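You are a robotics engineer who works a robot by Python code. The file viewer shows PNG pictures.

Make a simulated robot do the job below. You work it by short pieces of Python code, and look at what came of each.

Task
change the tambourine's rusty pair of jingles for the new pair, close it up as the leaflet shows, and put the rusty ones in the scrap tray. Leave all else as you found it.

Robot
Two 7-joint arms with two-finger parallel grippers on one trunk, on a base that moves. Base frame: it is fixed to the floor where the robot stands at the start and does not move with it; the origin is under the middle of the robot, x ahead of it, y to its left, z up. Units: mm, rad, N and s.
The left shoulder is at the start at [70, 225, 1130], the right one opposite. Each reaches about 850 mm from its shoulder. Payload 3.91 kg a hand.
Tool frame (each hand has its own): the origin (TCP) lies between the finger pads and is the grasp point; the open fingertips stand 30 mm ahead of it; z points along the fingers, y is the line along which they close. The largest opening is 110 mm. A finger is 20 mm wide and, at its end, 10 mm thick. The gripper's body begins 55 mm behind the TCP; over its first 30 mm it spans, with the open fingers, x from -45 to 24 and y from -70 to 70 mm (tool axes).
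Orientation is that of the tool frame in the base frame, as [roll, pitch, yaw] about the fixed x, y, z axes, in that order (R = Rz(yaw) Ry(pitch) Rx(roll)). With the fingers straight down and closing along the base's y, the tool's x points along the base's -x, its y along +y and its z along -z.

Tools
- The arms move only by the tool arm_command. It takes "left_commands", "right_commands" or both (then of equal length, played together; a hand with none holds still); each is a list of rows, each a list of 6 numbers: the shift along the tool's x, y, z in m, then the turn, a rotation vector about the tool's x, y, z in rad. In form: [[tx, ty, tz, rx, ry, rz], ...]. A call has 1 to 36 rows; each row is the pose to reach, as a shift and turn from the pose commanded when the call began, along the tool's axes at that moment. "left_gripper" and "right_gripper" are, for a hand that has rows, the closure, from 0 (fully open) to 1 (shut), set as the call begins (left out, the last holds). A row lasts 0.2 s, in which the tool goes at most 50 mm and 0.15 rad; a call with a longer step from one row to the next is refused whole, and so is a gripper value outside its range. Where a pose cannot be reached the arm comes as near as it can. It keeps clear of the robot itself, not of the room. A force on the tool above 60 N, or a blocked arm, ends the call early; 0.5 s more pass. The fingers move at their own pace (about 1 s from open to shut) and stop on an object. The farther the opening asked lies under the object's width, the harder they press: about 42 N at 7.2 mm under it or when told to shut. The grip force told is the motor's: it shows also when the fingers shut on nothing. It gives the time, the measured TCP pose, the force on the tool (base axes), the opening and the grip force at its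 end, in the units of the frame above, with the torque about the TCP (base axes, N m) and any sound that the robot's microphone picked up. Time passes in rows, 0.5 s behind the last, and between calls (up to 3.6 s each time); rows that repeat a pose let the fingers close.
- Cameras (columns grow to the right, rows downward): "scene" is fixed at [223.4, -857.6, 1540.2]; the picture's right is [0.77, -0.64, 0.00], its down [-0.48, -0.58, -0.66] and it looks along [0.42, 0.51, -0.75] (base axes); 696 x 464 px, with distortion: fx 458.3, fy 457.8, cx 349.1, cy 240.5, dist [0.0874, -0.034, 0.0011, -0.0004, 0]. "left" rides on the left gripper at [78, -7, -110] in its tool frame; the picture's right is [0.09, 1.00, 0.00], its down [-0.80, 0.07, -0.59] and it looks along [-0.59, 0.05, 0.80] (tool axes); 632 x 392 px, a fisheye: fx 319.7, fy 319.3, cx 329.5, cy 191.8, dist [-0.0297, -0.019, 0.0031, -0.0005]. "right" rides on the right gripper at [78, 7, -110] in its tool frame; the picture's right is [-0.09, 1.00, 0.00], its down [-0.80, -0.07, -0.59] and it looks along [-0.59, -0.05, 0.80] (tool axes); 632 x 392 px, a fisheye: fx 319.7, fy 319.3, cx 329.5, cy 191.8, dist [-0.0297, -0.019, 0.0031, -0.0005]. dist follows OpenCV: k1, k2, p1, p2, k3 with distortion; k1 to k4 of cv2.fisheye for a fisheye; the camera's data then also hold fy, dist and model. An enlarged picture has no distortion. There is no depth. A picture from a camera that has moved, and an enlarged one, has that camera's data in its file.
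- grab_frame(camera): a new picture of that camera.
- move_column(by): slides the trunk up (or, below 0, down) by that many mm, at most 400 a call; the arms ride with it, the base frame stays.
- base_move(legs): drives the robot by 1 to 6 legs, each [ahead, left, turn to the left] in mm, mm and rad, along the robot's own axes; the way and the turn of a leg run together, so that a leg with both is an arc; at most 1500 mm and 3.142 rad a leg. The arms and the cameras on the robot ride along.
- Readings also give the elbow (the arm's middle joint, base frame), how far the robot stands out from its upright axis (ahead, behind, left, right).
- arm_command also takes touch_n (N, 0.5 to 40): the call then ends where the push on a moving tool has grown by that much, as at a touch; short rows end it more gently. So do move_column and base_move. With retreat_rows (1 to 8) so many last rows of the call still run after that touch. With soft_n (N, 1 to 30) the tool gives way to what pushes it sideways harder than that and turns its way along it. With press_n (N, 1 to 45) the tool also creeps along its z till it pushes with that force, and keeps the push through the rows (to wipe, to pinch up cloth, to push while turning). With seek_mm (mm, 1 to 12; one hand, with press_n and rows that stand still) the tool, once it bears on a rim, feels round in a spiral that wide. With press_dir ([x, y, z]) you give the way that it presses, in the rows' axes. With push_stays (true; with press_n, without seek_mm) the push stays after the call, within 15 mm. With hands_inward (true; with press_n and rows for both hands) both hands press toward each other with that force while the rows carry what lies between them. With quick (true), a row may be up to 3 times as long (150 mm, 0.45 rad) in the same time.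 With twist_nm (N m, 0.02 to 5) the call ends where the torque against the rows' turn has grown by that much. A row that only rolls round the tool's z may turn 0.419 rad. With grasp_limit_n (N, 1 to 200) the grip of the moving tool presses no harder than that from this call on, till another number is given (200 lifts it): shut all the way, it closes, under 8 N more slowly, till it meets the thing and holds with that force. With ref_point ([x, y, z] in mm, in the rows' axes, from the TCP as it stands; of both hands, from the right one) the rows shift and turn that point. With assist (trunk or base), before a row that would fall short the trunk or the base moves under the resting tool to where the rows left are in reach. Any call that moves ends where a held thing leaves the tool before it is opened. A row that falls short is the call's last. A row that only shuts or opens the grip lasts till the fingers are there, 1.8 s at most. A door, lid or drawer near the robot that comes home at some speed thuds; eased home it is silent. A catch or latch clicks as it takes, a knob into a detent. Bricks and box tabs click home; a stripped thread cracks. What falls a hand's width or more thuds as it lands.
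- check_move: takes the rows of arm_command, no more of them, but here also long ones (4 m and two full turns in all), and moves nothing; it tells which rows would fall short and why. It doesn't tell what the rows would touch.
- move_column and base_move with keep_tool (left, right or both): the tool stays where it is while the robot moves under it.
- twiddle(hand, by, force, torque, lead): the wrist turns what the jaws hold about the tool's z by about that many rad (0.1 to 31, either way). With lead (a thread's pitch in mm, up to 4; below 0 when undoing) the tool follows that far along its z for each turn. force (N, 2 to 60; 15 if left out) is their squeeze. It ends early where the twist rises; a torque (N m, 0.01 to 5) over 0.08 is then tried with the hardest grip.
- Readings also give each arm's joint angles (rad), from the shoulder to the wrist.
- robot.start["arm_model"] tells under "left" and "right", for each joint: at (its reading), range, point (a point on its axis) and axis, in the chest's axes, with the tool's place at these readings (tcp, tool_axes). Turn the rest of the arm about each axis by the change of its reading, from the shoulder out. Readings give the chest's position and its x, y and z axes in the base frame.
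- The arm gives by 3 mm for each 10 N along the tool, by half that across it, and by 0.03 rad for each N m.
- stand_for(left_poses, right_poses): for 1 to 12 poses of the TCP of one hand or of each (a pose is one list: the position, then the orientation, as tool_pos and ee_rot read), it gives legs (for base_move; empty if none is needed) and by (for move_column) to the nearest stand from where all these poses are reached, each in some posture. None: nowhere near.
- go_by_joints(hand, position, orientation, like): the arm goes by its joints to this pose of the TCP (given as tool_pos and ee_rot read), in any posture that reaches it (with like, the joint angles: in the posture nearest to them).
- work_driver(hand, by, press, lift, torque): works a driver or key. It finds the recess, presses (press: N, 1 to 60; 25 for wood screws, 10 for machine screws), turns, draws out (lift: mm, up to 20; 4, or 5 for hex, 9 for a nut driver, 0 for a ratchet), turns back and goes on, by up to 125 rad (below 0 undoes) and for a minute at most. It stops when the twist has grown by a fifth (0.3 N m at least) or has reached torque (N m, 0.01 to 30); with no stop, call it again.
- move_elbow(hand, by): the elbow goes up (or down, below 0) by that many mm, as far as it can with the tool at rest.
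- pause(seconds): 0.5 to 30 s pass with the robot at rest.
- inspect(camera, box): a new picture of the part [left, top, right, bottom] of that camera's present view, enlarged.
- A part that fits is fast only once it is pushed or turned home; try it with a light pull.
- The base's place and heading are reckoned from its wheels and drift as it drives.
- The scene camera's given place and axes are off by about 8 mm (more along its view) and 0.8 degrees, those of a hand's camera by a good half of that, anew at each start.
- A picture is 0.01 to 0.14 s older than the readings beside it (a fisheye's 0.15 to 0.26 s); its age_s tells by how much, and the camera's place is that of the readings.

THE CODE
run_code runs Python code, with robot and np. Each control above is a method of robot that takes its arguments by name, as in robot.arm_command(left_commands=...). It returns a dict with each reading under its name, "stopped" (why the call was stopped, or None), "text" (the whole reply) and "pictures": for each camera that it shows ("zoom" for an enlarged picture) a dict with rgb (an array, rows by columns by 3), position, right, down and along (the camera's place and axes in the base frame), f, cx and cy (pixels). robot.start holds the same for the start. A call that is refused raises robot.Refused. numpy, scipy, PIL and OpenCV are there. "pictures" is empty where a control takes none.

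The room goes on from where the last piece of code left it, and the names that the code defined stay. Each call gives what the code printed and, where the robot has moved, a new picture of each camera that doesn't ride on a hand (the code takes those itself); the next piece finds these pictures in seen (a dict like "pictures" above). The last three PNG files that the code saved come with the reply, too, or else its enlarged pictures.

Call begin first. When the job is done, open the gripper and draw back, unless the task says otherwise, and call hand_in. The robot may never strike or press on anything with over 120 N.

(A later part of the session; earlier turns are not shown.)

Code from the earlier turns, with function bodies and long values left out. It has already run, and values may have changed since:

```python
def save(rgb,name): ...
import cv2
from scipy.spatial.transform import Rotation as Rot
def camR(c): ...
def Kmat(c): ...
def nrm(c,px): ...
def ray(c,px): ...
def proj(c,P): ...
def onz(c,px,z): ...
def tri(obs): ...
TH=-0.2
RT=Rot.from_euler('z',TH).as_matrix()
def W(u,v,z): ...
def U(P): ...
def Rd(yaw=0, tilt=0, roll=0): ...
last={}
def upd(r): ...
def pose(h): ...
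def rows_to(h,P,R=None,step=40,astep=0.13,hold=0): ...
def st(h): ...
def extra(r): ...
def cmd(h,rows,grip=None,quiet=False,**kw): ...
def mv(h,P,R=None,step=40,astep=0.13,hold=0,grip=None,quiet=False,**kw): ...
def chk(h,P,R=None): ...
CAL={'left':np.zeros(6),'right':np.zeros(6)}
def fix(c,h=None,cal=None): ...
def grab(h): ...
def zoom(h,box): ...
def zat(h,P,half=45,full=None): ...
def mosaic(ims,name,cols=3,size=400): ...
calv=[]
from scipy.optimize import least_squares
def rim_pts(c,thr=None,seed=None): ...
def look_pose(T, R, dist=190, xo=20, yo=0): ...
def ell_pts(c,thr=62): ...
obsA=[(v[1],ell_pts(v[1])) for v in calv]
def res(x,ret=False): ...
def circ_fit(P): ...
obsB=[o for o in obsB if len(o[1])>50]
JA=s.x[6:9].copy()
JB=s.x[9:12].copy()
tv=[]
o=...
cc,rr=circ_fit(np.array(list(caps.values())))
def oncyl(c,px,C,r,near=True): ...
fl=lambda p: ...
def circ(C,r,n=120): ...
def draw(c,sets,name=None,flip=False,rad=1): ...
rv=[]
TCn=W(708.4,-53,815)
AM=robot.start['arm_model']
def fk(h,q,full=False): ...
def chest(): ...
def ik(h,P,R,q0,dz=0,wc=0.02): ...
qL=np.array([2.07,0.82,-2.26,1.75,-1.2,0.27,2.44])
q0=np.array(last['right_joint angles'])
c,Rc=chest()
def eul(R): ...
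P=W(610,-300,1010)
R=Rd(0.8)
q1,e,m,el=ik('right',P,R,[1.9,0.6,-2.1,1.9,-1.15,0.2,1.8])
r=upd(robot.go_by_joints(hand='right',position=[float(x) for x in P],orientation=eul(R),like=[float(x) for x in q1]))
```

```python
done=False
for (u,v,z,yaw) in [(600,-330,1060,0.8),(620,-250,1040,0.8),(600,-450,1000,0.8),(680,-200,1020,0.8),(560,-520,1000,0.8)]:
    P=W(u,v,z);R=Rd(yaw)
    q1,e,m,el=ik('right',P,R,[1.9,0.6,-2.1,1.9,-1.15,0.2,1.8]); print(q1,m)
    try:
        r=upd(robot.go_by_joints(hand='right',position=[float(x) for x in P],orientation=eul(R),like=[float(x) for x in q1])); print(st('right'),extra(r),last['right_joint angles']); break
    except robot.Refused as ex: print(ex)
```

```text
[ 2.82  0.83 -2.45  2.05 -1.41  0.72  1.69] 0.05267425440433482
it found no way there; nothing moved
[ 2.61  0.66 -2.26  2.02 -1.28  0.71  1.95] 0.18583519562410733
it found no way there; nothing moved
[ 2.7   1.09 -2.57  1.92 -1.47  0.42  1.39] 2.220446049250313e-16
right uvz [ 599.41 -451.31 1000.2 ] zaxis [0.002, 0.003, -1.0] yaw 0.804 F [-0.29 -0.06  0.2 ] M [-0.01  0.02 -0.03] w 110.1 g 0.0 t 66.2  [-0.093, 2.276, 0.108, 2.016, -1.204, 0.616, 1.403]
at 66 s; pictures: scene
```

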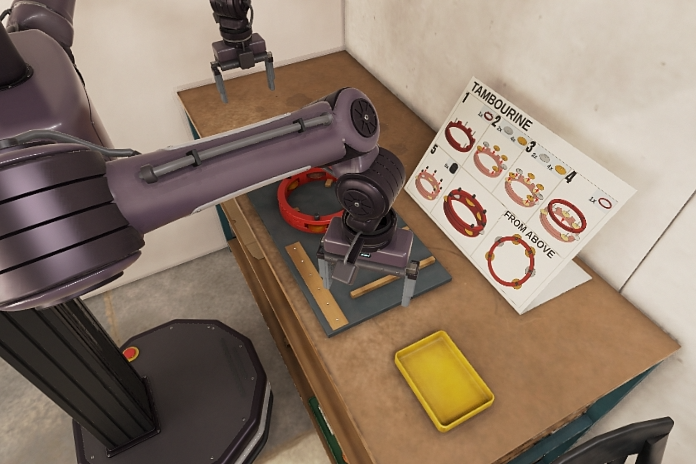

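```python
def fkw(h,q):
    c,Rc=chest(); P,R,pts,_=fk(h,q,True); return c+Rc@P,Rc@R,U(c+Rc@pts[3]),U(c+Rc@pts[5])
qs=[last['right_joint angles'],[0.6,1.8,-0.7,1.95,-1.25,0.4,1.4],[1.3,1.45,-1.4,1.95,-1.25,0.3,1.4],[2.1,1.05,-2.15,1.95,-1.25,0.3,1.5]]
for a,b in zip(qs[:-1],qs[1:]):
    for t in (0,.33,.66,1):
        P,R,el,wr=fkw('right',np.array(a)+(np.array(b)-a)*t); print(U(P),U(R[:,2]),el,wr)
```

```text
[ 595.59 -448.96 1001.46] [ 0.  0. -1.] [ 309.44 -512.06 1322.99] [ 594.67 -449.29 1191.47]
[ 577.74 -493.78  978.86] [ 0.06  0.09 -0.99] [ 270.17 -542.64 1284.51] [ 565.66 -510.37 1167.76]
[ 565.07 -506.65  938.1 ] [ 0.09  0.19 -0.98] [ 250.34 -565.44 1235.86] [ 547.5  -542.08 1123.94]
[ 563.59 -489.05  890.06] [ 0.09  0.29 -0.95] [ 252.55 -580.08 1184.23] [ 546.93 -543.25 1071.41]
[ 563.59 -489.05  890.06] [ 0.09  0.29 -0.95] [ 252.55 -580.08 1184.23] [ 546.93 -543.25 1071.41]
[ 574.89 -453.01  868.33] [ 0.09  0.37 -0.93] [ 266.   -584.95 1150.73] [ 558.46 -522.39 1044.45]
[ 589.86 -411.08  854.85] [ 0.07  0.41 -0.91] [ 291.68 -585.13 1127.47] [ 577.39 -489.8  1027.33]
[ 604.94 -370.26  849.25] [ 0.03  0.42 -0.91] [ 325.9  -580.71 1118.1 ] [ 598.63 -450.19 1021.52]
[ 604.94 -370.26  849.25] [ 0.03  0.42 -0.91] [ 325.9  -580.71 1118.1 ] [ 598.63 -450.19 1021.52]
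[ 619.42 -331.48  857.86] [-0.    0.4  -0.92] [ 365.64 -570.85 1127.56] [ 620.23 -407.02 1032.21]
[ 631.34 -313.66  871.24] [-0.02  0.31 -0.95] [ 398.85 -556.38 1156.67] [ 635.26 -372.32 1051.93]
[ 644.31 -322.09  891.48] [ 0.    0.16 -0.99] [ 418.26 -537.34 1202.92] [ 644.24 -352.01 1079.11]
at 66 s; pictures: none, as the robot has not moved
```

```python
r=upd(robot.move_column(by=150)); print(st('right'),last['chest position'])
for q in qs[1:]:
    P,R,el,wr=fkw('right',q)
    try:
        r=upd(robot.go_by_joints(hand='right',position=[float(x) for x in P],orientation=eul(R),like=[float(x) for x in q])); print(st('right'),extra(r),last['right_joint angles'])
    except robot.Refused as ex: print(ex); break
```

```text
right uvz [ 601.11 -450.15 1149.  ] zaxis [0.0, 0.004, -1.0] yaw 0.803 F [-0.17 -0.65 -0.1 ] M [-0.04  0.04  0.  ] w 110.1 g 0.1 t 68.6 [191.8, -102.3, 1278.5]
right uvz [ 564.58 -490.92 1038.8 ] zaxis [0.085, 0.284, -0.955] yaw 0.443 F [ 0.   -1.02  0.  ] M [ 0.04 -0.03  0.05] w 110.1 g 0.0 t 70.9  [0.586, 1.822, -0.695, 1.965, -1.23, 0.408, 1.407]
right uvz [ 605.88 -368.98 1000.4 ] zaxis [0.036, 0.422, -0.906] yaw 0.641 F [ 0.83 -0.55  2.  ] M [-0.01  0.04  0.01] w 110.1 g 0.0 t 73.1  [1.136, 1.457, -1.232, 1.969, -1.255, 0.281, 1.403]
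right uvz [ 646.42 -323.32 1046.2 ] zaxis [0.001, 0.159, -0.987] yaw 0.933 F [ 1.16 -0.68  0.3 ] M [ 0.01 -0.01 -0.03] w 110.1 g 0.0 t 75.4  [2.054, 1.075, -2.089, 1.965, -1.278, 0.274, 1.503]
at 75 s; pictures: scene
```

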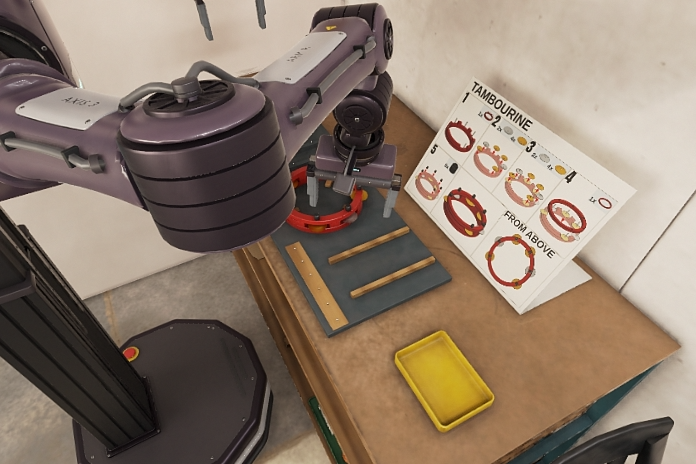

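```python
mv('right',W(650,-200,1090),Rd(0.9),quiet=True)
r=upd(robot.move_column(by=-150)); print(st('right'),st('left'),last['chest position'])
for (u,v,zz,yaw,tl,rl) in [(690,-60,950,0.2,0,0),(700,-70,935,0.9,0,0),(700,-50,935,1.57,0,0),(690,-70,930,2.5,0,0),(660,-70,930,3.1,0,0),(660,-80,915,1.57,0,0.4)]:
    R=Rd(yaw,tl,rl); P=W(u,v,zz)
    t=chk('right',P,R); print(U(P),t)
    if 'every row' not in t: continue
    mv('right',P,R,hold=3)
    f=grab('right'); z=zat('right',TCn,130,f); rv.append((f,z))
mosaic([t[1] for t in rv[3:7]],'a.png',2,632);mosaic([t[1] for t in rv[7:]],'b.png',2,632)
```

```text
right uvz [ 648.25 -198.98 1090.4 ] zaxis [-0.002, -0.004, -1.0] yaw 0.906 F [0.47 0.71 0.5 ] M [-0.01  0.01  0.02] w 110.1 g 0.1 t 76.9  right joints allow a turn about the tool's z of: [1.047, -5.061]
right uvz [ 648.05 -197.49  941.8 ] zaxis [0.0, -0.003, -1.0] yaw 0.907 F [-0.94  0.63  0.5 ] M [-0.03 -0.03  0.01] w 110.1 g 0.2 t 79.3 left uvz [657.99 228.17 959.  ] zaxis [0.004, -0.001, -1.0] yaw -1.573 F [ 0.06 -0.29 -1.2 ] M [ 0.02  0.01 -0.02] w 109.8 g 0.1 t 79.3 [190.2, -99.9, 1135.7]
[690. -60. 950.] every row is in reach
right uvz [690.53 -62.25 949.4 ] zaxis [-0.002, -0.001, -1.0] yaw 0.198 F [-0.39 -0.08 -0.8 ] M [ 0.   -0.01  0.  ] w 110.1 g 0.0 t 82.1  right joints allow a turn about the tool's z of: [0.349, -6.109]
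[700. -70. 935.] every row is in reach
right uvz [700.32 -70.27 933.5 ] zaxis [-0.001, 0.001, -1.0] yaw 0.896 F [ 0.3  -0.45 -0.1 ] M [ 0.01  0.   -0.01] w 110.1 g 0.0 t 84.0  right joints allow a turn about the tool's z of: [1.047, -5.411]
[700. -50. 935.] every row is in reach
right uvz [699.6  -51.13 936.  ] zaxis [0.002, -0.001, -1.0] yaw 1.574 F [-0.    0.51  0.  ] M [ 0.   -0.02 -0.02] w 110.1 g 0.2 t 85.9  right joints allow a turn about the tool's z of: [1.745, -4.712]
[690. -70. 930.] every row is in reach
right uvz [690.34 -69.84 930.3 ] zaxis [-0.001, 0.002, -1.0] yaw 2.500 F [-0.57  0.29 -0.3 ] M [ 0.    0.   -0.03] w 110.1 g 0.1 t 88.2  right joints allow a turn about the tool's z of: [2.618, -3.84]
[660. -70. 930.] every row is in reach
right uvz [661.61 -70.57 929.4 ] zaxis [-0.002, 0.005, -1.0] yaw 3.104 F [ 0.04 -0.2   0.8 ] M [-0.01  0.03  0.  ] w 110.1 g 0.1 t 89.9  right joints allow a turn about the tool's z of: [3.142, -3.316]
[660. -80. 915.] every row is in reach
right uvz [659.36 -79.59 915.5 ] zaxis [0.391, -0.002, -0.92] yaw 1.571 F [-0.8  -0.06 -0.6 ] M [-0.01  0.02 -0.01] w 110.1 g 0.1 t 93.2  right joints allow a turn about the tool's z of: [1.396, -4.014]
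at 93 s; pictures: scene, a.png, b.png
```

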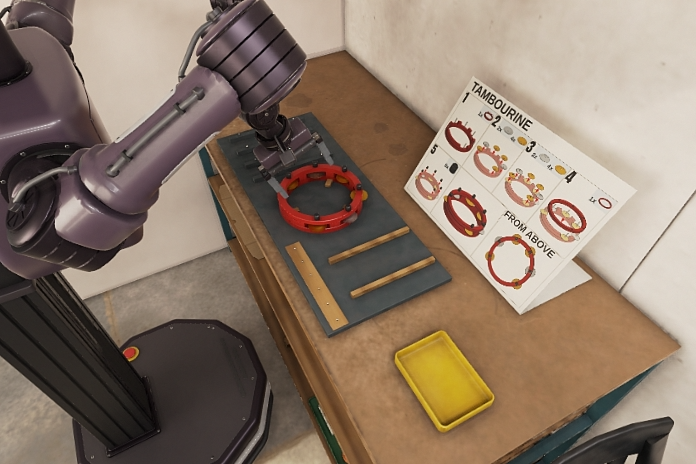

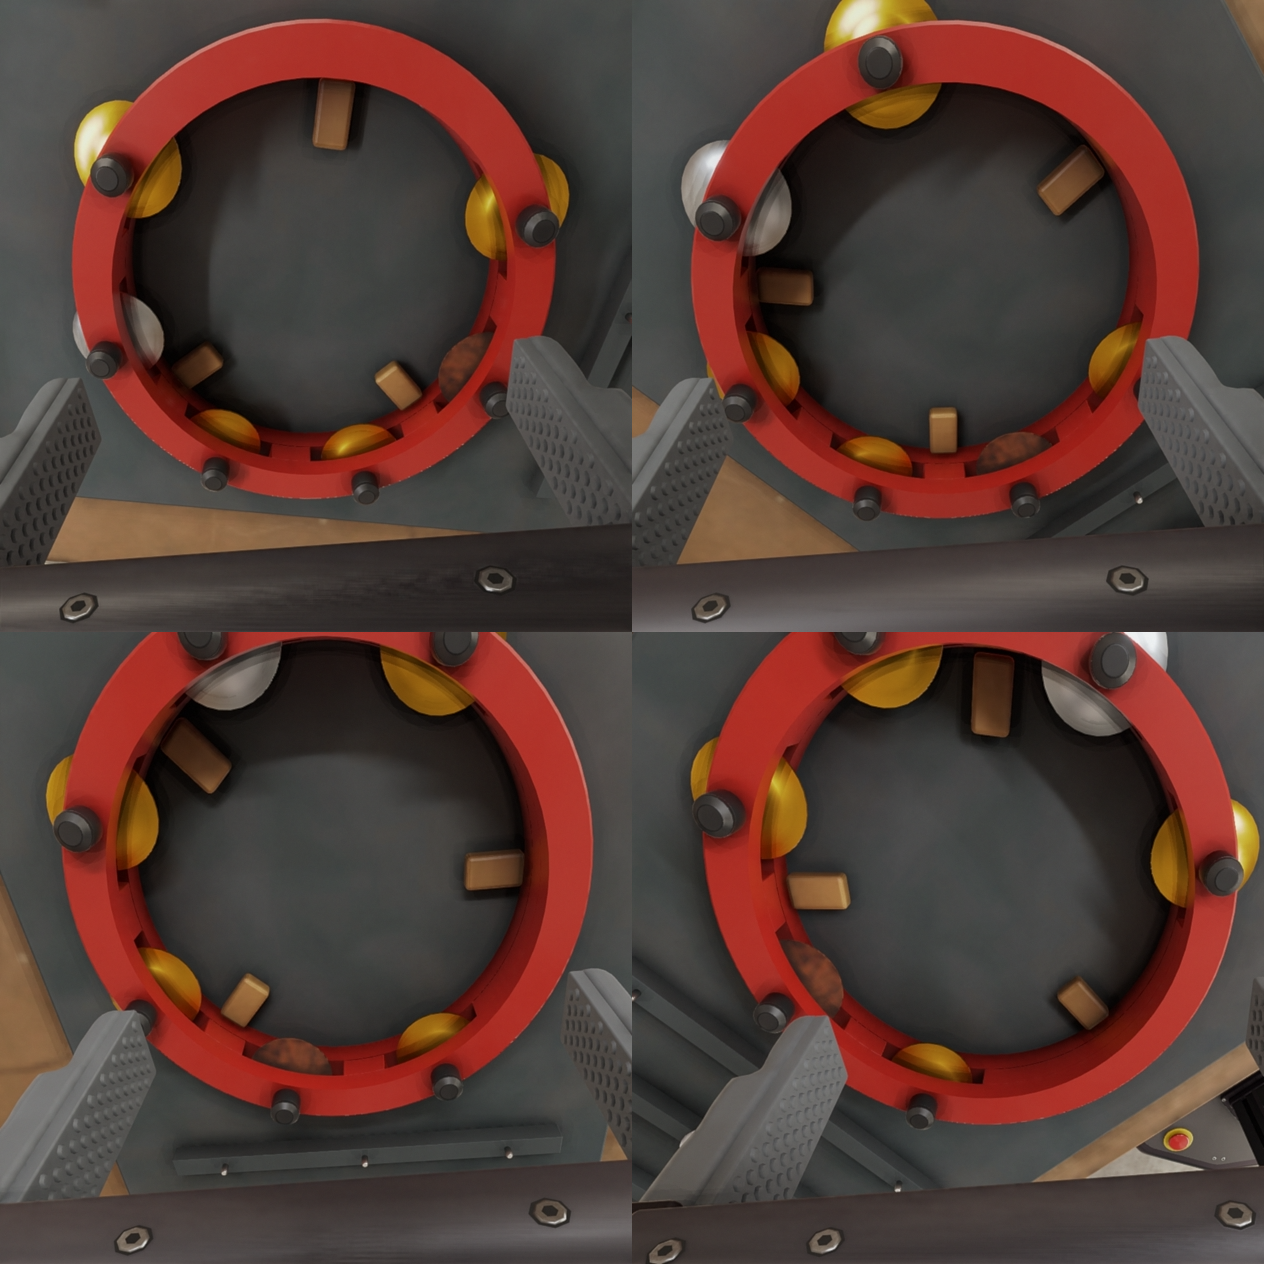

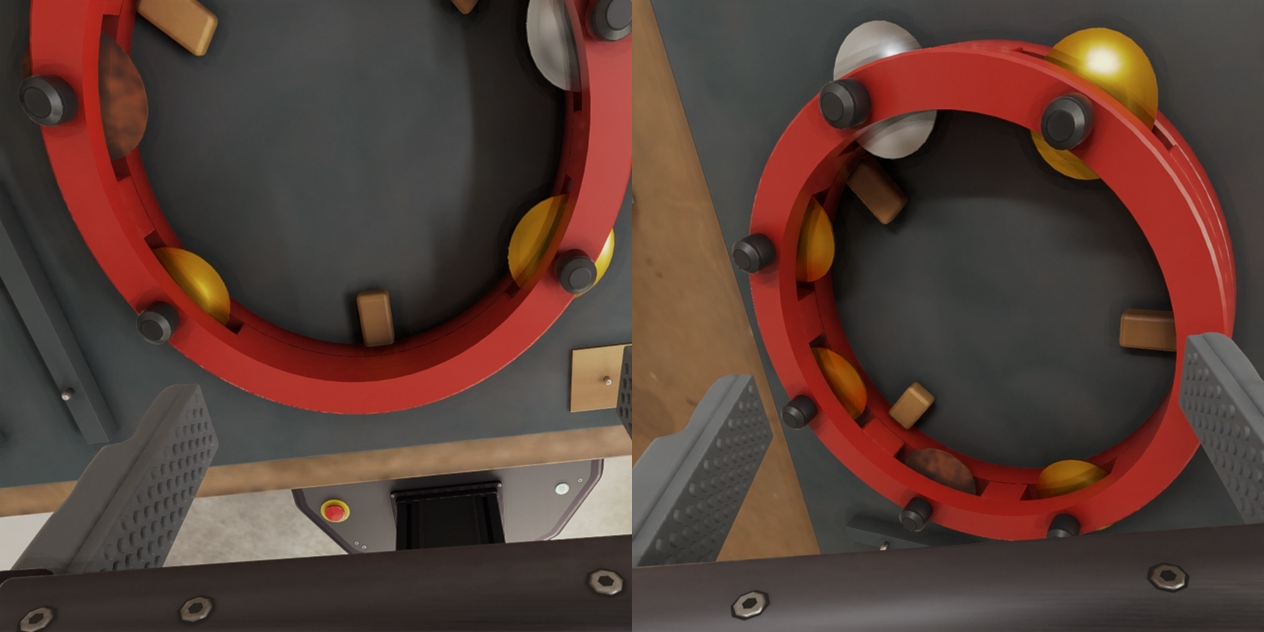

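```python
oR={1:dict(B=(189,168),A=(476,167),C=(73,293),E=(293,432),F=(435,416)),
2:dict(A=(213,144),B=(77,278),C=(143,396),D=(275,444),E=(416,430),F=(537,351)),
3:dict(A=(106,176),B=(101,363),C=(213,479),D=(366,491),F=(541,229),E=(500,404)),
4:dict(A=(248,63),B=(81,220),C=(105,407),D=(234,507),E=(393,505)),
5:dict(C=(71,199),E=(285,479),F=(448,455)),
6:dict(B=(480,28),A=(592,245),D=(81,184),E=(137,386),F=(288,485)),
7:dict(E=(38,100),F=(154,327),A=(578,275),B=(618,18)),
8:dict(B=(205,105),A=(430,124),C=(115,256),D=(162,414),E=(282,519))}
oL={i:{k:p for k,v in o.items() for j,p in v if j==i} for i in range(4)}
oL[4]=dict(E=fl((132,140)),F=fl((617,165)),A=fl((497,12)))
views=[('left',tv[i][1],oL[i],[]) for i in oL]+[('right',rv[i][1],oR[i],[]) for i in oR]
for i,v in enumerate(calv):
    cs=[(0,obsA[i][0],obsA[i][1][::4])]+[(1,c,p[::4]) for c,p in obsB if c is v[2]]
    views.append(('left',v[1],{},cs))
ANG=dict(A=-120,B=-72,C=-24,D=24,E=72,F=120)
def pinpos(C,rp,a0,k): a=np.radians(ANG[k])+a0+TH; return np.array(C)+[rp*np.cos(a),rp*np.sin(a),0]
def pert(c,k):
    p,R=c['tool']; dR=Rot.from_rotvec(k[3:]).as_matrix(); d=dict(c); w=p-R[:,2]*190
    d['position']=w+dR@(c['position']-w)+k[:3]
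    for a in('right','down','along'): d[a]=dR@c[a]
    return d
def ba(x,ret=False):
    cal={'left':x[:6],'right':x[6:12]}; C=x[12:15]; rp,a0=x[15:17]; Js=x[17:23].reshape(2,3); rj=x[23]; pv=x[24:].reshape(-1,6); out=[]
    for (h,c,pts,cs),k in zip(views,pv):
        if pts:
            cf=pert(fix(c,cal=cal[h]),k)
            out.append(((proj(cf,np.array([pinpos(C,rp,a0,n) for n in pts]))-np.array(list(pts.values())))/1.2).ravel())
        for j,c2,p in cs:
            P=onz(pert(fix(c2,cal=cal[h]),k),p,Js[j][2]); out.append((np.linalg.norm(P[:,:2]-Js[j][:2],axis=1)-rj)/0.2)
    if ret: return out
    return np.r_[np.concatenate(out),(x[:12]/np.tile([3,3,3,.007,.007,.007],2)),(pv/[.5,.5,.5,.002,.002,.002]).ravel()]
x0=np.r_[CAL['left'],np.zeros(6),cc,92.5,0,JA,JB,20.8,np.zeros(6*len(views))]
s=least_squares(ba,x0,x_scale='jac',max_nfev=15)
x=s.x; print(x[:3],x[3:6]*1e3,x[6:9],x[9:12]*1e3,U(x[12:15]),x[15],x[16],U(x[17:20]),U(x[20:23]),x[23])
print([round(float(np.sqrt(np.mean(o_**2))),1) for o_ in ba(x,True)]); print(x[24:].reshape(-1,6)*[1,1,1,1e3,1e3,1e3])
cov=np.linalg.inv(s.jac.T@s.jac); print(np.sqrt(np.diag(cov))[:24]*np.r_[[1,1,1,1e3,1e3,1e3]*2,[1]*12])
```

```text
[-1.47 -1.27 -0.21] [-2.26 -2.55  9.76] [ 0.84  1.87 -6.9 ] [-10.91  -7.87   4.51] [708.56 -52.24 827.51] 91.92366685803015 -0.012057439175375568 [706.31 159.6  787.7 ] [707.78 283.97 792.35] 20.978427877269162
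[0.8, 0.5, 1.0, 1.8, 1.3, 1.5, 1.7, 0.6, 0.5, 0.4, 0.6, 1.4, 0.9, 0.2, 0.3, 1.2, 0.3, 0.3, 0.2, 0.2, 0.2, 0.3, 0.2, 0.3, 0.3, 0.5, 0.2, 0.2, 0.2, 0.3, 0.4]
[[-0.16 -0.36  0.69 -1.32  0.47 -0.81]
 [ 0.29  0.41 -0.05  1.59 -1.64  1.24]
 [-0.1  -0.6   0.29 -2.68 -0.42  0.42]
 [-0.38  0.77 -0.46 -2.52  0.88 -0.82]
 [-0.42 -0.58 -0.98 -0.55  0.16 -0.82]
 [-0.16  0.18 -0.41 -0.05 -1.71  2.56]
 [ 0.15  0.26  0.2   2.67 -1.52 -1.02]
 [-0.08  0.03  0.24  0.33 -0.05 -1.1 ]
 [ 0.03 -0.18  0.04 -1.01 -0.31  0.87]
 [ 0.05 -0.01 -0.2   0.05 -0.05 -0.66]
 [-0.4   0.03 -0.   -0.48  1.55 -0.77]
 [ 0.75 -0.24  0.32 -1.54 -3.15  2.48]
 [ 0.42  0.29  0.34  1.15 -2.93 -2.61]
 [-0.37 -0.01  0.6   1.1   1.59 -0.83]
 [-0.17  0.2  -0.15 -2.99  0.84  2.4 ]
 [ 0.35 -0.07  0.54  1.29 -1.12 -1.85]
 [-0.18 -0.24  0.18 -0.87  0.71  0.11]
 [-0.24  0.41 -0.3   1.91  0.98 -0.01]
 [-0.41 -0.63  0.62 -1.28  0.68 -0.86]
 [-0.11  0.18  0.18  0.16  0.57  1.15]
 [ 0.12 -0.15 -0.75  1.16  3.43 -0.2 ]
 [ 0.7   0.33  0.01  1.32 -3.02  1.01]
 [ 0.15 -0.15 -0.33  1.03  1.19 -1.7 ]
 [ 0.16  0.14 -0.6   0.76  1.1   0.18]]
[0.31 0.51 0.84 1.24 1.65 1.61 0.69 0.73 0.95 2.15 2.59 2.08 0.28 0.29 0.51 0.33 0.   0.27 0.34 0.66 0.34 0.4  0.67 0.09]
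at 93 s; pictures: none, as the robot has not moved
```

```python
CAL['left']=x[:6].copy(); CAL['right']=x[6:12].copy(); TCc=x[12:15].copy(); RP=x[15]; A0=x[16]; JA=x[17:20].copy(); JB=x[20:23].copy()
PIN={k:pinpos(TCc,RP,A0,k) for k in ANG}
for k in PIN: print(k,U(PIN[k]))
def setw(h,w,n=3,**kw): return cmd(h,[[0]*6]*n,grip=1-w/110.,**kw)
def toolpts(c,pts): p,R=c['tool']; return p+np.array(pts,float)@R.T
mv('right',W(640,-200,930),Rd(1.0),grip=1-30/110,hold=3,quiet=True)
setw('left',30,6)
ims=[]
for h in('left','right'):
    f=grab(h); p,R=f['tool']; z=zat(h,p+R[:,2]*10,70,f); w=last[h+'_width']/2
    S_=[[x_,s_*w,z_] for s_ in(-1,1) for x_ in (-10,10) for z_ in np.arange(30,-21,-5)]+[[x_,s_*w,30] for s_ in(-1,1) for x_ in np.arange(-10,11,2)]
    ims.append(draw(z,[toolpts(z,S_),toolpts(z,[[0,0,0],[0,0,30]])]))
mosaic(ims,'a.png',2,632)
```

```text
A [ 661.64 -131.28  827.51]
B [ 735.91 -140.    827.51]
C [792.08 -90.63 827.51]
D [792.98 -15.86 827.51]
E [738.01  34.84 827.51]
F [663.56  27.92 827.51]
right uvz [ 637.74 -198.97  929.6 ] zaxis [-0.002, -0.001, -1.0] yaw 0.998 F [-0.41 -0.49 -1.2 ] M [0.01 0.   0.02] w 29.9 g 0.1 t 95.1  right joints allow a turn about the tool's z of: [1.047, -5.061]
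left uvz [658.48 227.25 959.6 ] zaxis [-0.002, -0.003, -1.0] yaw -1.574 F [ 0.22 -0.57 -0.2 ] M [0.02 0.01 0.01] w 29.9 g 0.1 t 98.1  left joints allow a turn about the tool's z of: [3.84, -2.094]
at 98 s; pictures: scene, a.png
```

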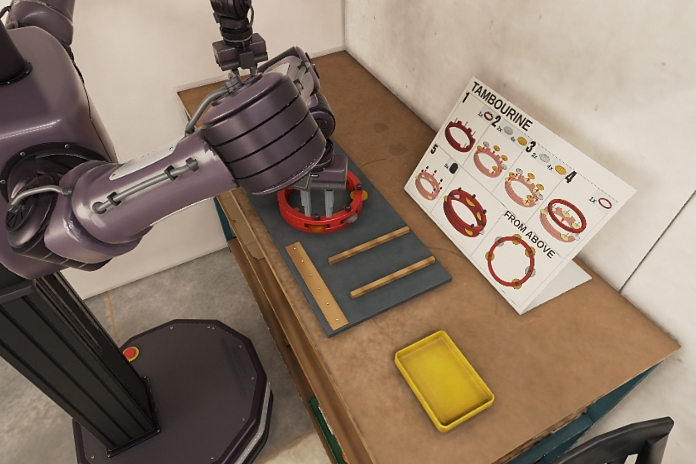

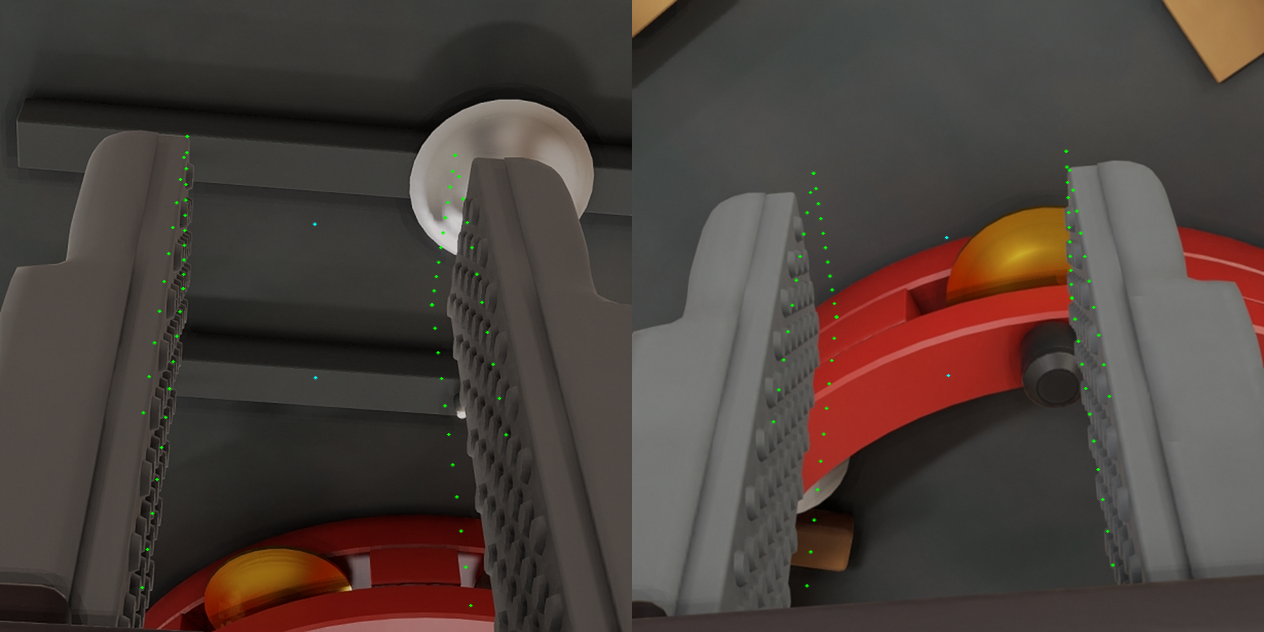

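```python
def rel(h,d,rv=(0,0,0),n=1,hold=0,grip=None,quiet=False,**kw):
    # d, rv in table axes
    p,R=pose(h); a=np.r_[R.T@RT@np.array(d,float)/1000,R.T@RT@np.array(rv,float)]
    rows=[list(a*k/n) for k in range(1,n+1)]; return cmd(h,rows+[rows[-1]]*hold,grip,quiet,**kw)
_extra=extra
def extra(r): return ' | '.join(l for l in _extra(r).split(' | ') if 'joints allow' not in l)
def force(h,t=1.0):
    upd(robot.pause(seconds=t)); return U(last[h+'_ft_force'])
mv('right',W(616,-52,880),Rd(1.57),grip=1-2/110,hold=2)
mv('right',W(616,-52,855),Rd(1.57),hold=3)
print(force('right'))
r=rel('right',(0,0,-16),n=32,touch_n=2.0)
print(force('right'),st('right'))
```

```text
right uvz [616.78 -51.8  881.1 ] zaxis [0.001, -0.004, -1.0] yaw 1.567 F [ 0.63 -0.59  1.2 ] M [ 0.02  0.   -0.02] w 0.0 g 31.6 t 99.9  
right uvz [615.37 -50.86 855.9 ] zaxis [0.005, 0.002, -1.0] yaw 1.568 F [-0.49 -0.1   0.  ] M [ 0.01  0.01 -0.01] w 0.0 g 31.9 t 100.8  
[ 0.08 -0.39 -0.1 ]
right uvz [615.73 -53.13 843.7 ] zaxis [0.005, -0.0, -1.0] yaw 1.568 F [ 0.75 -1.17  1.2 ] M [-0.03  0.01 -0.01] w 0.0 g 31.9 t 107.0 STOP:stopped in row 23 (right hand): the force on the tool changed by as much as was asked; the commanded pose now lies on the row's line, as far along as the tool got stopped in row 23 (right hand): the force on the tool changed by as much as was asked; the commanded pose now lies on the row's line, as far along as the tool got
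[0.45 0.3  0.9 ] right uvz [615.71 -53.03 843.7 ] zaxis [0.005, -0.0, -1.0] yaw 1.568 F [0.45 0.3  0.9 ] M [-0.01 -0.01 -0.01] w 0.0 g 32.1 t 108.0
at 108 s; pictures: scene
```

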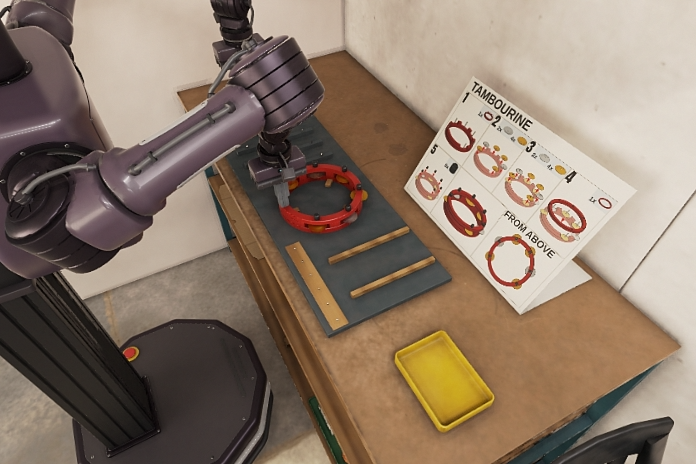

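```python
# tracker of the commanded pose
CM={}
def reset(h): p,R=pose(h); CM[h]=dict(p=p,R=R,n=1)
for h in('left','right'): reset(h)
def fuse(h,nmax=6):
    p,R=pose(h); c=CM[h]; c['n']=min(c['n']+1,nmax); g=1/c['n']
    c['p']=c['p']+g*(p-c['p']); c['R']=c['R']@Rot.from_rotvec(g*Rot.from_matrix(c['R'].T@R).as_rotvec()).as_matrix()
def go(h,P,R=None,step=40,astep=0.13,hold=1,grip=None,quiet=False,fz=True,**kw):
    c=CM[h]; p0,R0=c['p'],c['R']; R=R0 if R is None else R; P=np.array(P,float)
    d=R0.T@(P-p0); rv=Rot.from_matrix(R0.T@R).as_rotvec()
    n=int(min(36-hold,max(1,np.ceil(np.linalg.norm(d)/step-1e-6),np.ceil(np.linalg.norm(rv)/astep))))
    rows=[list(np.r_[d*k/n/1000,rv*k/n]) for k in range(1,n+1)]; rows+=[rows[-1]]*hold
    r=cmd(h,rows,grip,True,**kw) if False else None
    a={h+'_commands':[[float(x) for x in q] for q in rows]}
    if grip is not None: a[h+'_gripper']=float(grip)
    r=upd(robot.arm_command(**a,**kw)); p,Rm=pose(h); e=extra(r)
    if r['stopped']:
        L=np.linalg.norm(P-p0); t=np.clip((p-p0)@(P-p0)/max(L*L,1e-9),0,1)
        c['p']=p0+t*(P-p0); c['R']=R0@Rot.from_rotvec(rv*t).as_matrix()
        if np.linalg.norm(c['p']-p)>5: reset(h)
    else:
        c['p']=P; c['R']=R
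        if np.linalg.norm(d)>60 or np.linalg.norm(rv)>0.3: c['n']=min(c['n'],2)
        if np.linalg.norm(p-P)>8 and fz: print('far off',U(p-P)); reset(h)
        elif fz and np.linalg.norm(last[h+'_ft_force'])<2.5: fuse(h)
    if not quiet or r['stopped'] or e: print(st(h),'err',U(p-c['p']),('STOP:'+str(r['stopped'])[:70]) if r['stopped'] else e)
    return r
def gr(h,d,rv=(0,0,0),**kw):
    c=CM[h]; return go(h,c['p']+RT@np.array(d,float),Rot.from_rotvec(RT@np.array(rv,float)).as_matrix()@c['R'],**kw)
def G(w): return float(np.clip(1-w/110.,0,1))
gr('right',(0,0,30))
go('right',PIN['A']+[0,0,45],Rd(1.57),grip=G(32),hold=3)
ims=[]
for d in [(0,0,0),(3,0,0),(0,3,0),(-3,0,0),(0,-3,0),(0,0,0)]:
    gr('right',d,hold=3); f=grab('right'); z=zat('right',PIN['A'],45,f); z['cm']=(CM['right']['p'].copy(),CM['right']['R'].copy()); ims.append(z)
mosaic([draw(z,[circ(PIN['A'],3.7,24),circ(PIN['A']-[0,0,13.5],6.5,24)]) for z in ims],'a.png',3,420)
save(ims[0]['rgb'],'b.png')
```

```text
right uvz [614.59 -54.08 871.8 ] zaxis [0.005, 0.002, -1.0] yaw 1.568 F [-0.19 -1.06 -0.4 ] M [ 0.03  0.02 -0.01] w 0.0 g 31.5 t 108.8 err [-0.56 -0.52 -0.95] 
right uvz [ 663.3  -131.24  872.7 ] zaxis [0.004, 0.0, -1.0] yaw 1.578 F [ 0.39  0.08 -0.9 ] M [-0.    0.01  0.  ] w 32.2 g 0.1 t 110.0 err [1.1  0.03 0.13] 
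right uvz [ 663.2  -131.26  872.6 ] zaxis [0.004, 0.0, -1.0] yaw 1.578 F [-0.33  0.14  0.5 ] M [-0.03  0.03  0.04] w 32.2 g 0.0 t 110.9 err [0.75 0.01 0.02] 
right uvz [ 665.61 -130.57  872.8 ] zaxis [0.004, 0.0, -1.0] yaw 1.578 F [-0.08 -1.14  0.6 ] M [-0.01  0.03 -0.03] w 32.2 g 0.0 t 111.8 err [0.13 0.56 0.18] 
right uvz [ 666.25 -129.21  872.8 ] zaxis [0.004, 0.0, -1.0] yaw 1.578 F [-0.1  -0.02  0.4 ] M [-0.02 -0.02  0.  ] w 32.2 g 0.1 t 112.7 err [ 0.65 -0.9   0.15] 
right uvz [ 663.19 -127.18  872.5 ] zaxis [0.004, 0.0, -1.0] yaw 1.578 F [-0.    0.51 -0.2 ] M [-0.    0.01 -0.02] w 32.2 g 0.1 t 113.6 err [ 0.48  0.94 -0.13] 
right uvz [ 662.84 -130.01  872.7 ] zaxis [0.004, 0.0, -1.0] yaw 1.578 F [ 0.84  0.37 -0.2 ] M [-0.04 -0.03  0.01] w 32.2 g 0.0 t 114.5 err [0.12 0.93 0.06] 
right uvz [ 662.74 -130.03  872.7 ] zaxis [0.004, 0.0, -1.0] yaw 1.578 F [ 0.31 -0.04 -0.4 ] M [-0.01  0.01  0.  ] w 32.2 g 0.1 t 115.4 err [0.01 0.76 0.05]
at 115 s; pictures: scene, a.png, b.png
```

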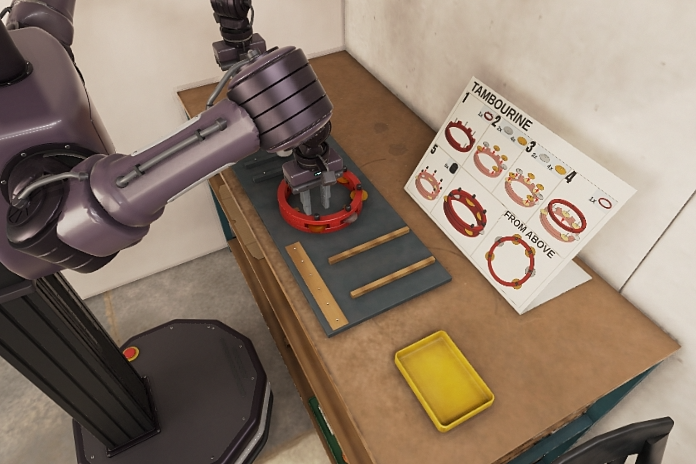

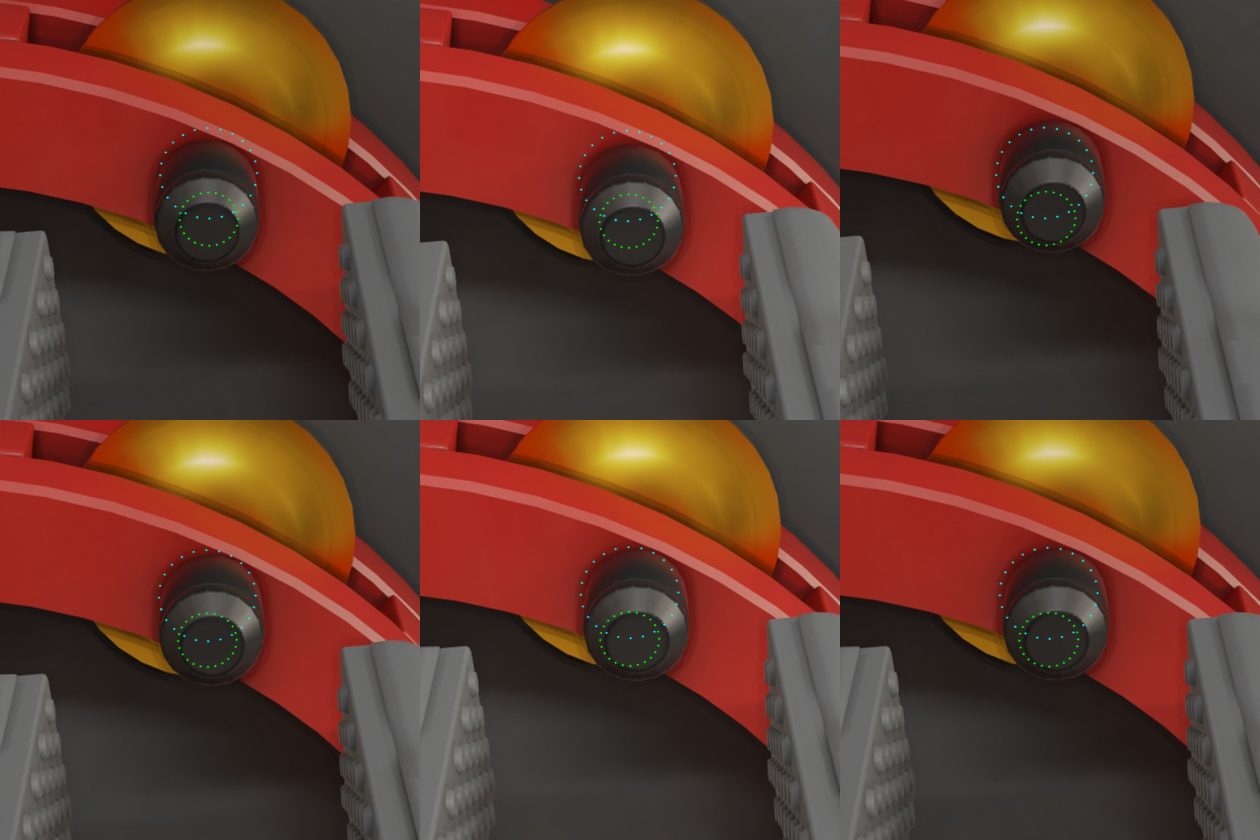

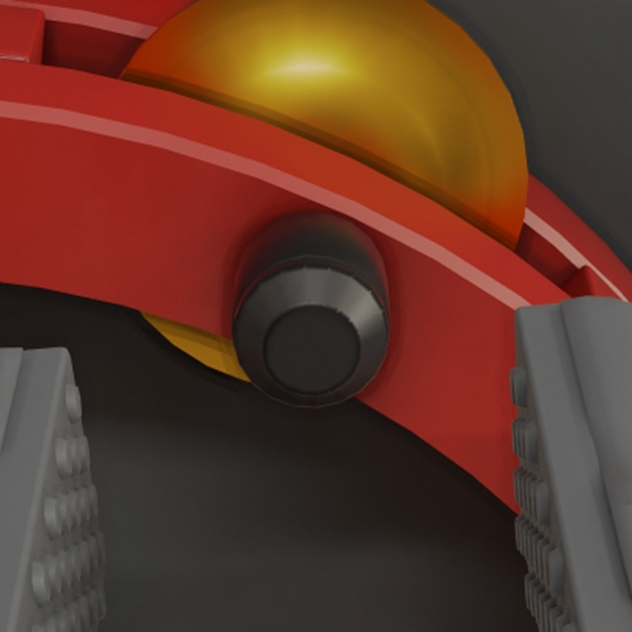

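```python
NOM={}
for h,z in(('right',ims[0]),('left',tv[1][1])):
    p,R=z['tool']; sg=1 if h=='right' else -1
    NOM[h]=dict(pos=np.array([78,7.*sg,-110]),R=R.T@camR(z)); print(R.T@(z['position']-p),NOM[h]['R'].T.round(4).tolist())
# average the mount axes over many pictures
for h,lst in(('right',[t[1] for t in rv]+ims),('left',[t[1] for t in tv]+[t[1] for t in calv])):
    NOM[h]['R']=Rot.from_matrix([z['tool'][1].T@camR(z) for z in lst]).mean().as_matrix()
    NOM[h]['pos']=np.mean([z['tool'][1].T@(z['position']-z['tool'][0]) for z in lst],0); print(NOM[h]['pos'])
def at(c,p,R):
    h=c['hand']; d=dict(c); d['position']=p+R@NOM[h]['pos']; d['right'],d['down'],d['along']=(R@NOM[h]['R']).T; d['tool']=(p,R); return d
tpl=cv2.cvtColor(ims[0]['rgb'],cv2.COLOR_RGB2GRAY)[349-75:349+62,312-80:312+80]
for z in ims:
    m=cv2.matchTemplate(cv2.cvtColor(z['rgb'],cv2.COLOR_RGB2GRAY),tpl,cv2.TM_CCOEFF_NORMED); y,x_=np.unravel_index(m.argmax(),m.shape); px=(x_+80,y+75)
    ct=fix(at(z,np.zeros(3),Rd(1.57)))
    print(px,'rel',U(onz(ct,px,-45)),'by reading',U(onz(fix(z),px,827.5)),'by cmd',U(onz(fix(at(z,*z['cm'])),px,827.5)))
```

```text
[  77.2     6.71 -110.82] [[-0.0888, 0.996, 0.0012], [-0.7993, -0.0705, -0.5968], [-0.5944, -0.054, 0.8024]]
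[  78.37   -6.2  -110.81] [[0.0865, 0.9963, 0.0012], [-0.8019, 0.0703, -0.5933], [-0.5912, 0.0504, 0.805]]
[  77.83    6.64 -110.4 ]
[  77.88   -6.31 -110.38]
(np.int64(312), np.int64(349)) rel [ -1.5    0.41 -45.  ] by reading [ 661.93 -129.51  827.5 ] by cmd [ 661.02 -130.82  827.5 ]
(np.int64(320), np.int64(356)) rel [ -4.65  -0.01 -45.  ] by reading [ 661.26 -129.08  827.5 ] by cmd [ 660.93 -131.1   827.5 ]
(np.int64(321), np.int64(319)) rel [ -5.5   -2.69 -45.  ] by reading [ 660.64 -132.09  827.5 ] by cmd [ 660.23 -130.96  827.5 ]
(np.int64(319), np.int64(340)) rel [ -2.45  -3.59 -45.  ] by reading [ 661.09 -130.43  827.5 ] by cmd [ 660.39 -131.67  827.5 ]
(np.int64(327), np.int64(333)) rel [ -2.24  -0.34 -45.  ] by reading [ 660.67 -130.88  827.5 ] by cmd [ 660.62 -131.22  827.5 ]
(np.int64(326), np.int64(332)) rel [ -2.16  -0.44 -45.  ] by reading [ 660.62 -131.06  827.5 ] by cmd [ 660.71 -131.17  827.5 ]
at 115 s; pictures: none, as the robot has not moved
```

```python
gr('right',(-3.0,-0.4,0),hold=1)
p=CM['right']['p']
go('right',[p[0],p[1],846.3],step=4,touch_n=3,hold=2)
f=grab('right'); z=zat('right',PIN['A'],45,f); save(z['rgb'],'a.png')
```

```text
right uvz [ 661.16 -131.77  873.2 ] zaxis [0.004, 0.0, -1.0] yaw 1.578 F [-0.22  0.06  0.  ] M [-0.01  0.02 -0.01] w 32.2 g 0.0 t 116.2 err [ 1.19 -0.49  0.46] 
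right uvz [ 660.1 -132.6  846.6] zaxis [0.004, 0.0, -1.0] yaw 1.578 F [-0.2  -0.04  0.8 ] M [0.   0.   0.01] w 32.2 g 0.0 t 118.2 err [ 0.11 -1.1   0.25]
at 118 s; pictures: scene, a.png
```

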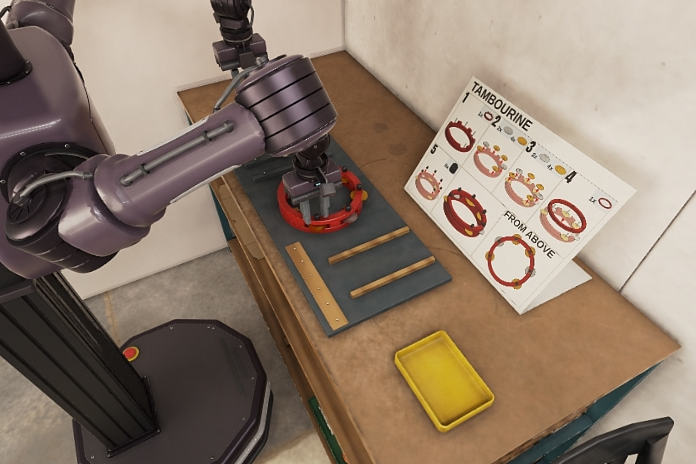

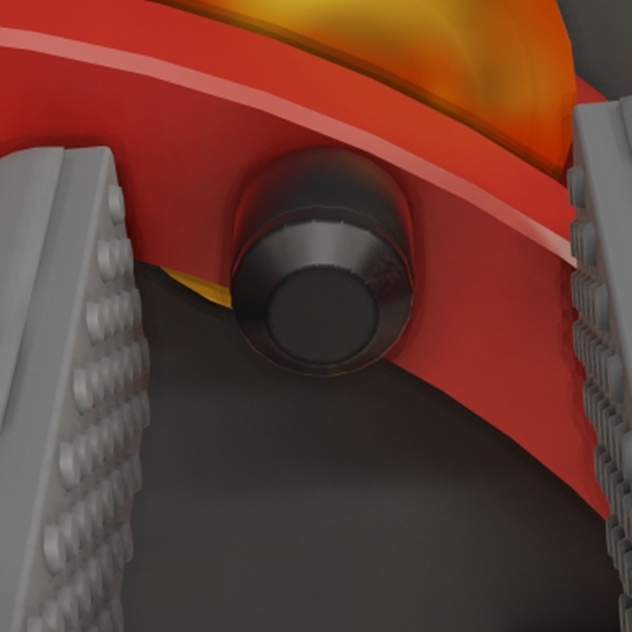

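```python
def tcam(c): return fix(at(c,np.zeros(3),np.eye(3)))   # camera in the tool frame
ct=tcam(z)
print(onz(ct,(110,148),30),onz(ct,(575,105),30),onz(ct,(322,314),846.3-827.5), onz(ct,(148,410),30), onz(ct,(570,250),30))
```

```text
[  8.83 -16.57  30.  ] [ 9.04 17.85 30.  ] [-0.19 -1.57 18.8 ] [-14.42 -17.2   30.  ] [-2.98 17.11 30.  ]
at 118 s; pictures: none, as the robot has not moved
```

```python
FY={'right':0.64}
def gt(h,d,**kw): c=CM[h]; return go(h,c['p']+c['R']@np.array(d,float),**kw)
gt('right',(-0.2,-2.2,0))
S0=zoom('scene',[265,150,385,250])
gt('right',(0,0,0),grip=1,grasp_limit_n=25,hold=6)
print(force('right'),st('right'))
f=grab('right'); z=zat('right',PIN['A'],45,f); save(z['rgb'],'a.png')
for k in range(3):
    gr('right',(0,0,0.7),hold=3,fz=False)
S1=zoom('scene',[265,150,385,250]); mosaic([S0,S1],'b.png',2,632)
```

```text
right uvz [ 661.9  -130.91  847.3 ] zaxis [0.004, 0.0, -1.0] yaw 1.578 F [-0.51 -0.51  0.1 ] M [ 0.03  0.03 -0.02] w 32.2 g 0.0 t 118.7 err [-0.24  0.32  0.79] 
right uvz [ 661.41 -130.5   847.7 ] zaxis [-0.003, -0.0, -1.0] yaw 1.575 F [-0.88 -2.22  0.4 ] M [-0.06  0.03 -0.03] w 12.3 g 22.3 t 121.8 err [-0.61  0.61  0.99] 
[-0.64 -1.86  0.6 ] right uvz [ 661.82 -130.52  847.7 ] zaxis [-0.003, -0.0, -1.0] yaw 1.575 F [-0.64 -1.86  0.6 ] M [-0.04  0.03 -0.01] w 12.3 g 22.2 t 122.9
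right uvz [ 661.82 -130.52  847.7 ] zaxis [-0.003, -0.0, -1.0] yaw 1.575 F [-0.94 -0.39  0.8 ] M [-0.02 -0.   -0.01] w 12.3 g 22.2 t 123.8 err [-0.2   0.59  0.29] 
right uvz [ 662.82 -131.44  849.  ] zaxis [-0.003, -0.0, -1.0] yaw 1.575 F [ 0.3  -0.45 -0.7 ] M [-0.01  0.02  0.03] w 12.3 g 22.1 t 124.7 err [ 0.81 -0.33  0.89] 
right uvz [ 663.8  -130.73  849.8 ] zaxis [-0.001, -0.0, -1.0] yaw 1.578 F [-0.51 -0.51  0.4 ] M [-0.01  0.02  0.01] w 12.3 g 22.2 t 125.6 err [1.79 0.38 0.99]
at 126 s; pictures: scene, a.png, b.png
```

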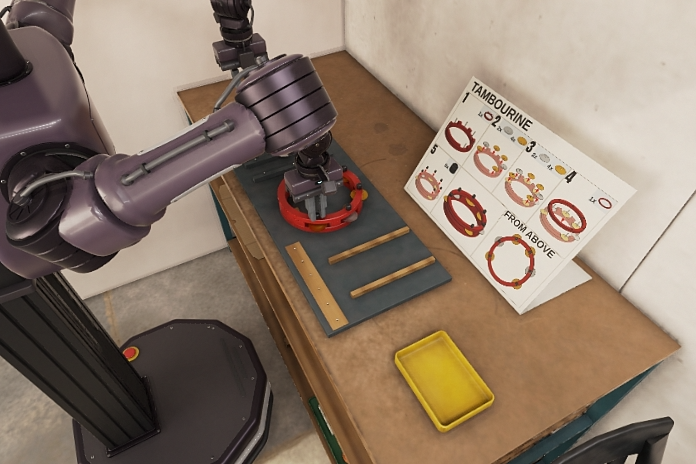

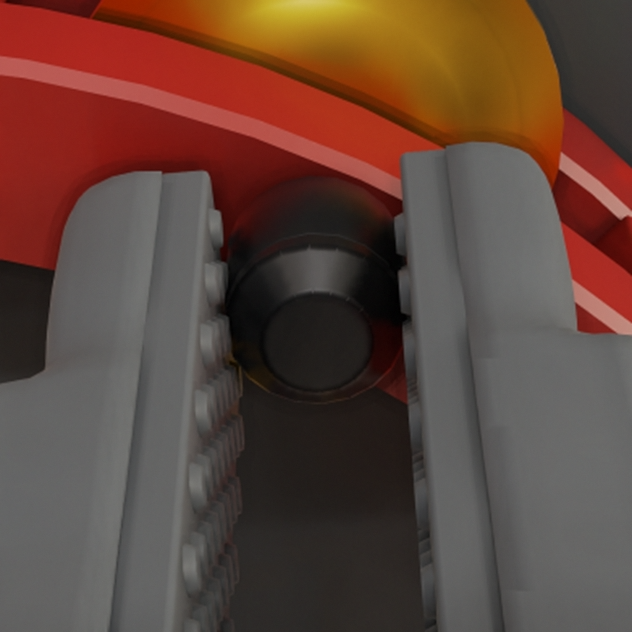

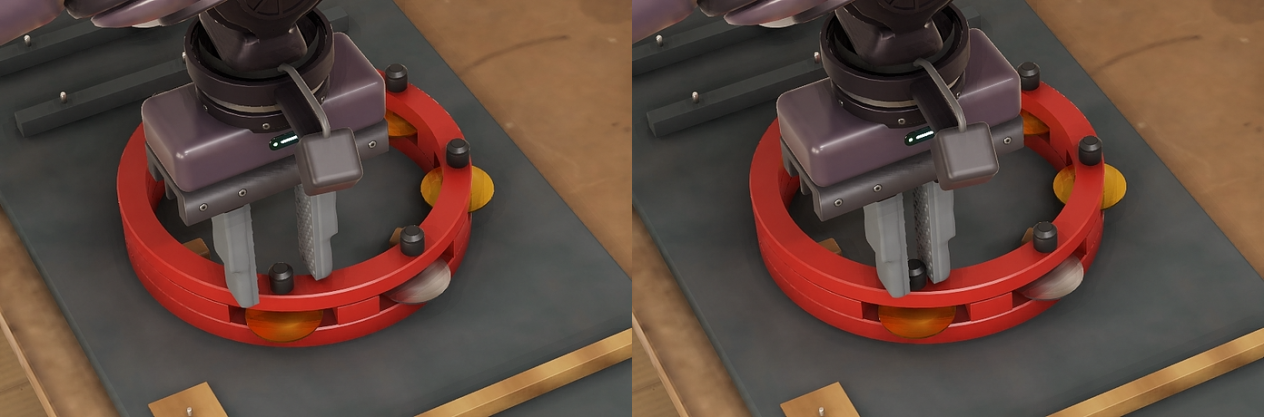

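```python
z0=z
f=grab('right'); z1=zat('right',PIN['A'],45,f)
print(force('right',3))
gr('right',(0,0,-2.1),step=0.7,hold=3,fz=False)
print(force('right',3))
mosaic([z0,z1],'a.png',2,632)
```

```text
[-0.25 -0.26 -0.8 ]
right uvz [ 662.12 -130.46  846.7 ] zaxis [-0.001, -0.0, -1.0] yaw 1.574 F [ 0.77 -1.27 -0.1 ] M [-0.   -0.04  0.  ] w 12.3 g 22.2 t 129.9 err [ 0.1   0.65 -0.01] 
[ 0.32 -2.08  0.3 ]
at 133 s; pictures: scene, a.png
```

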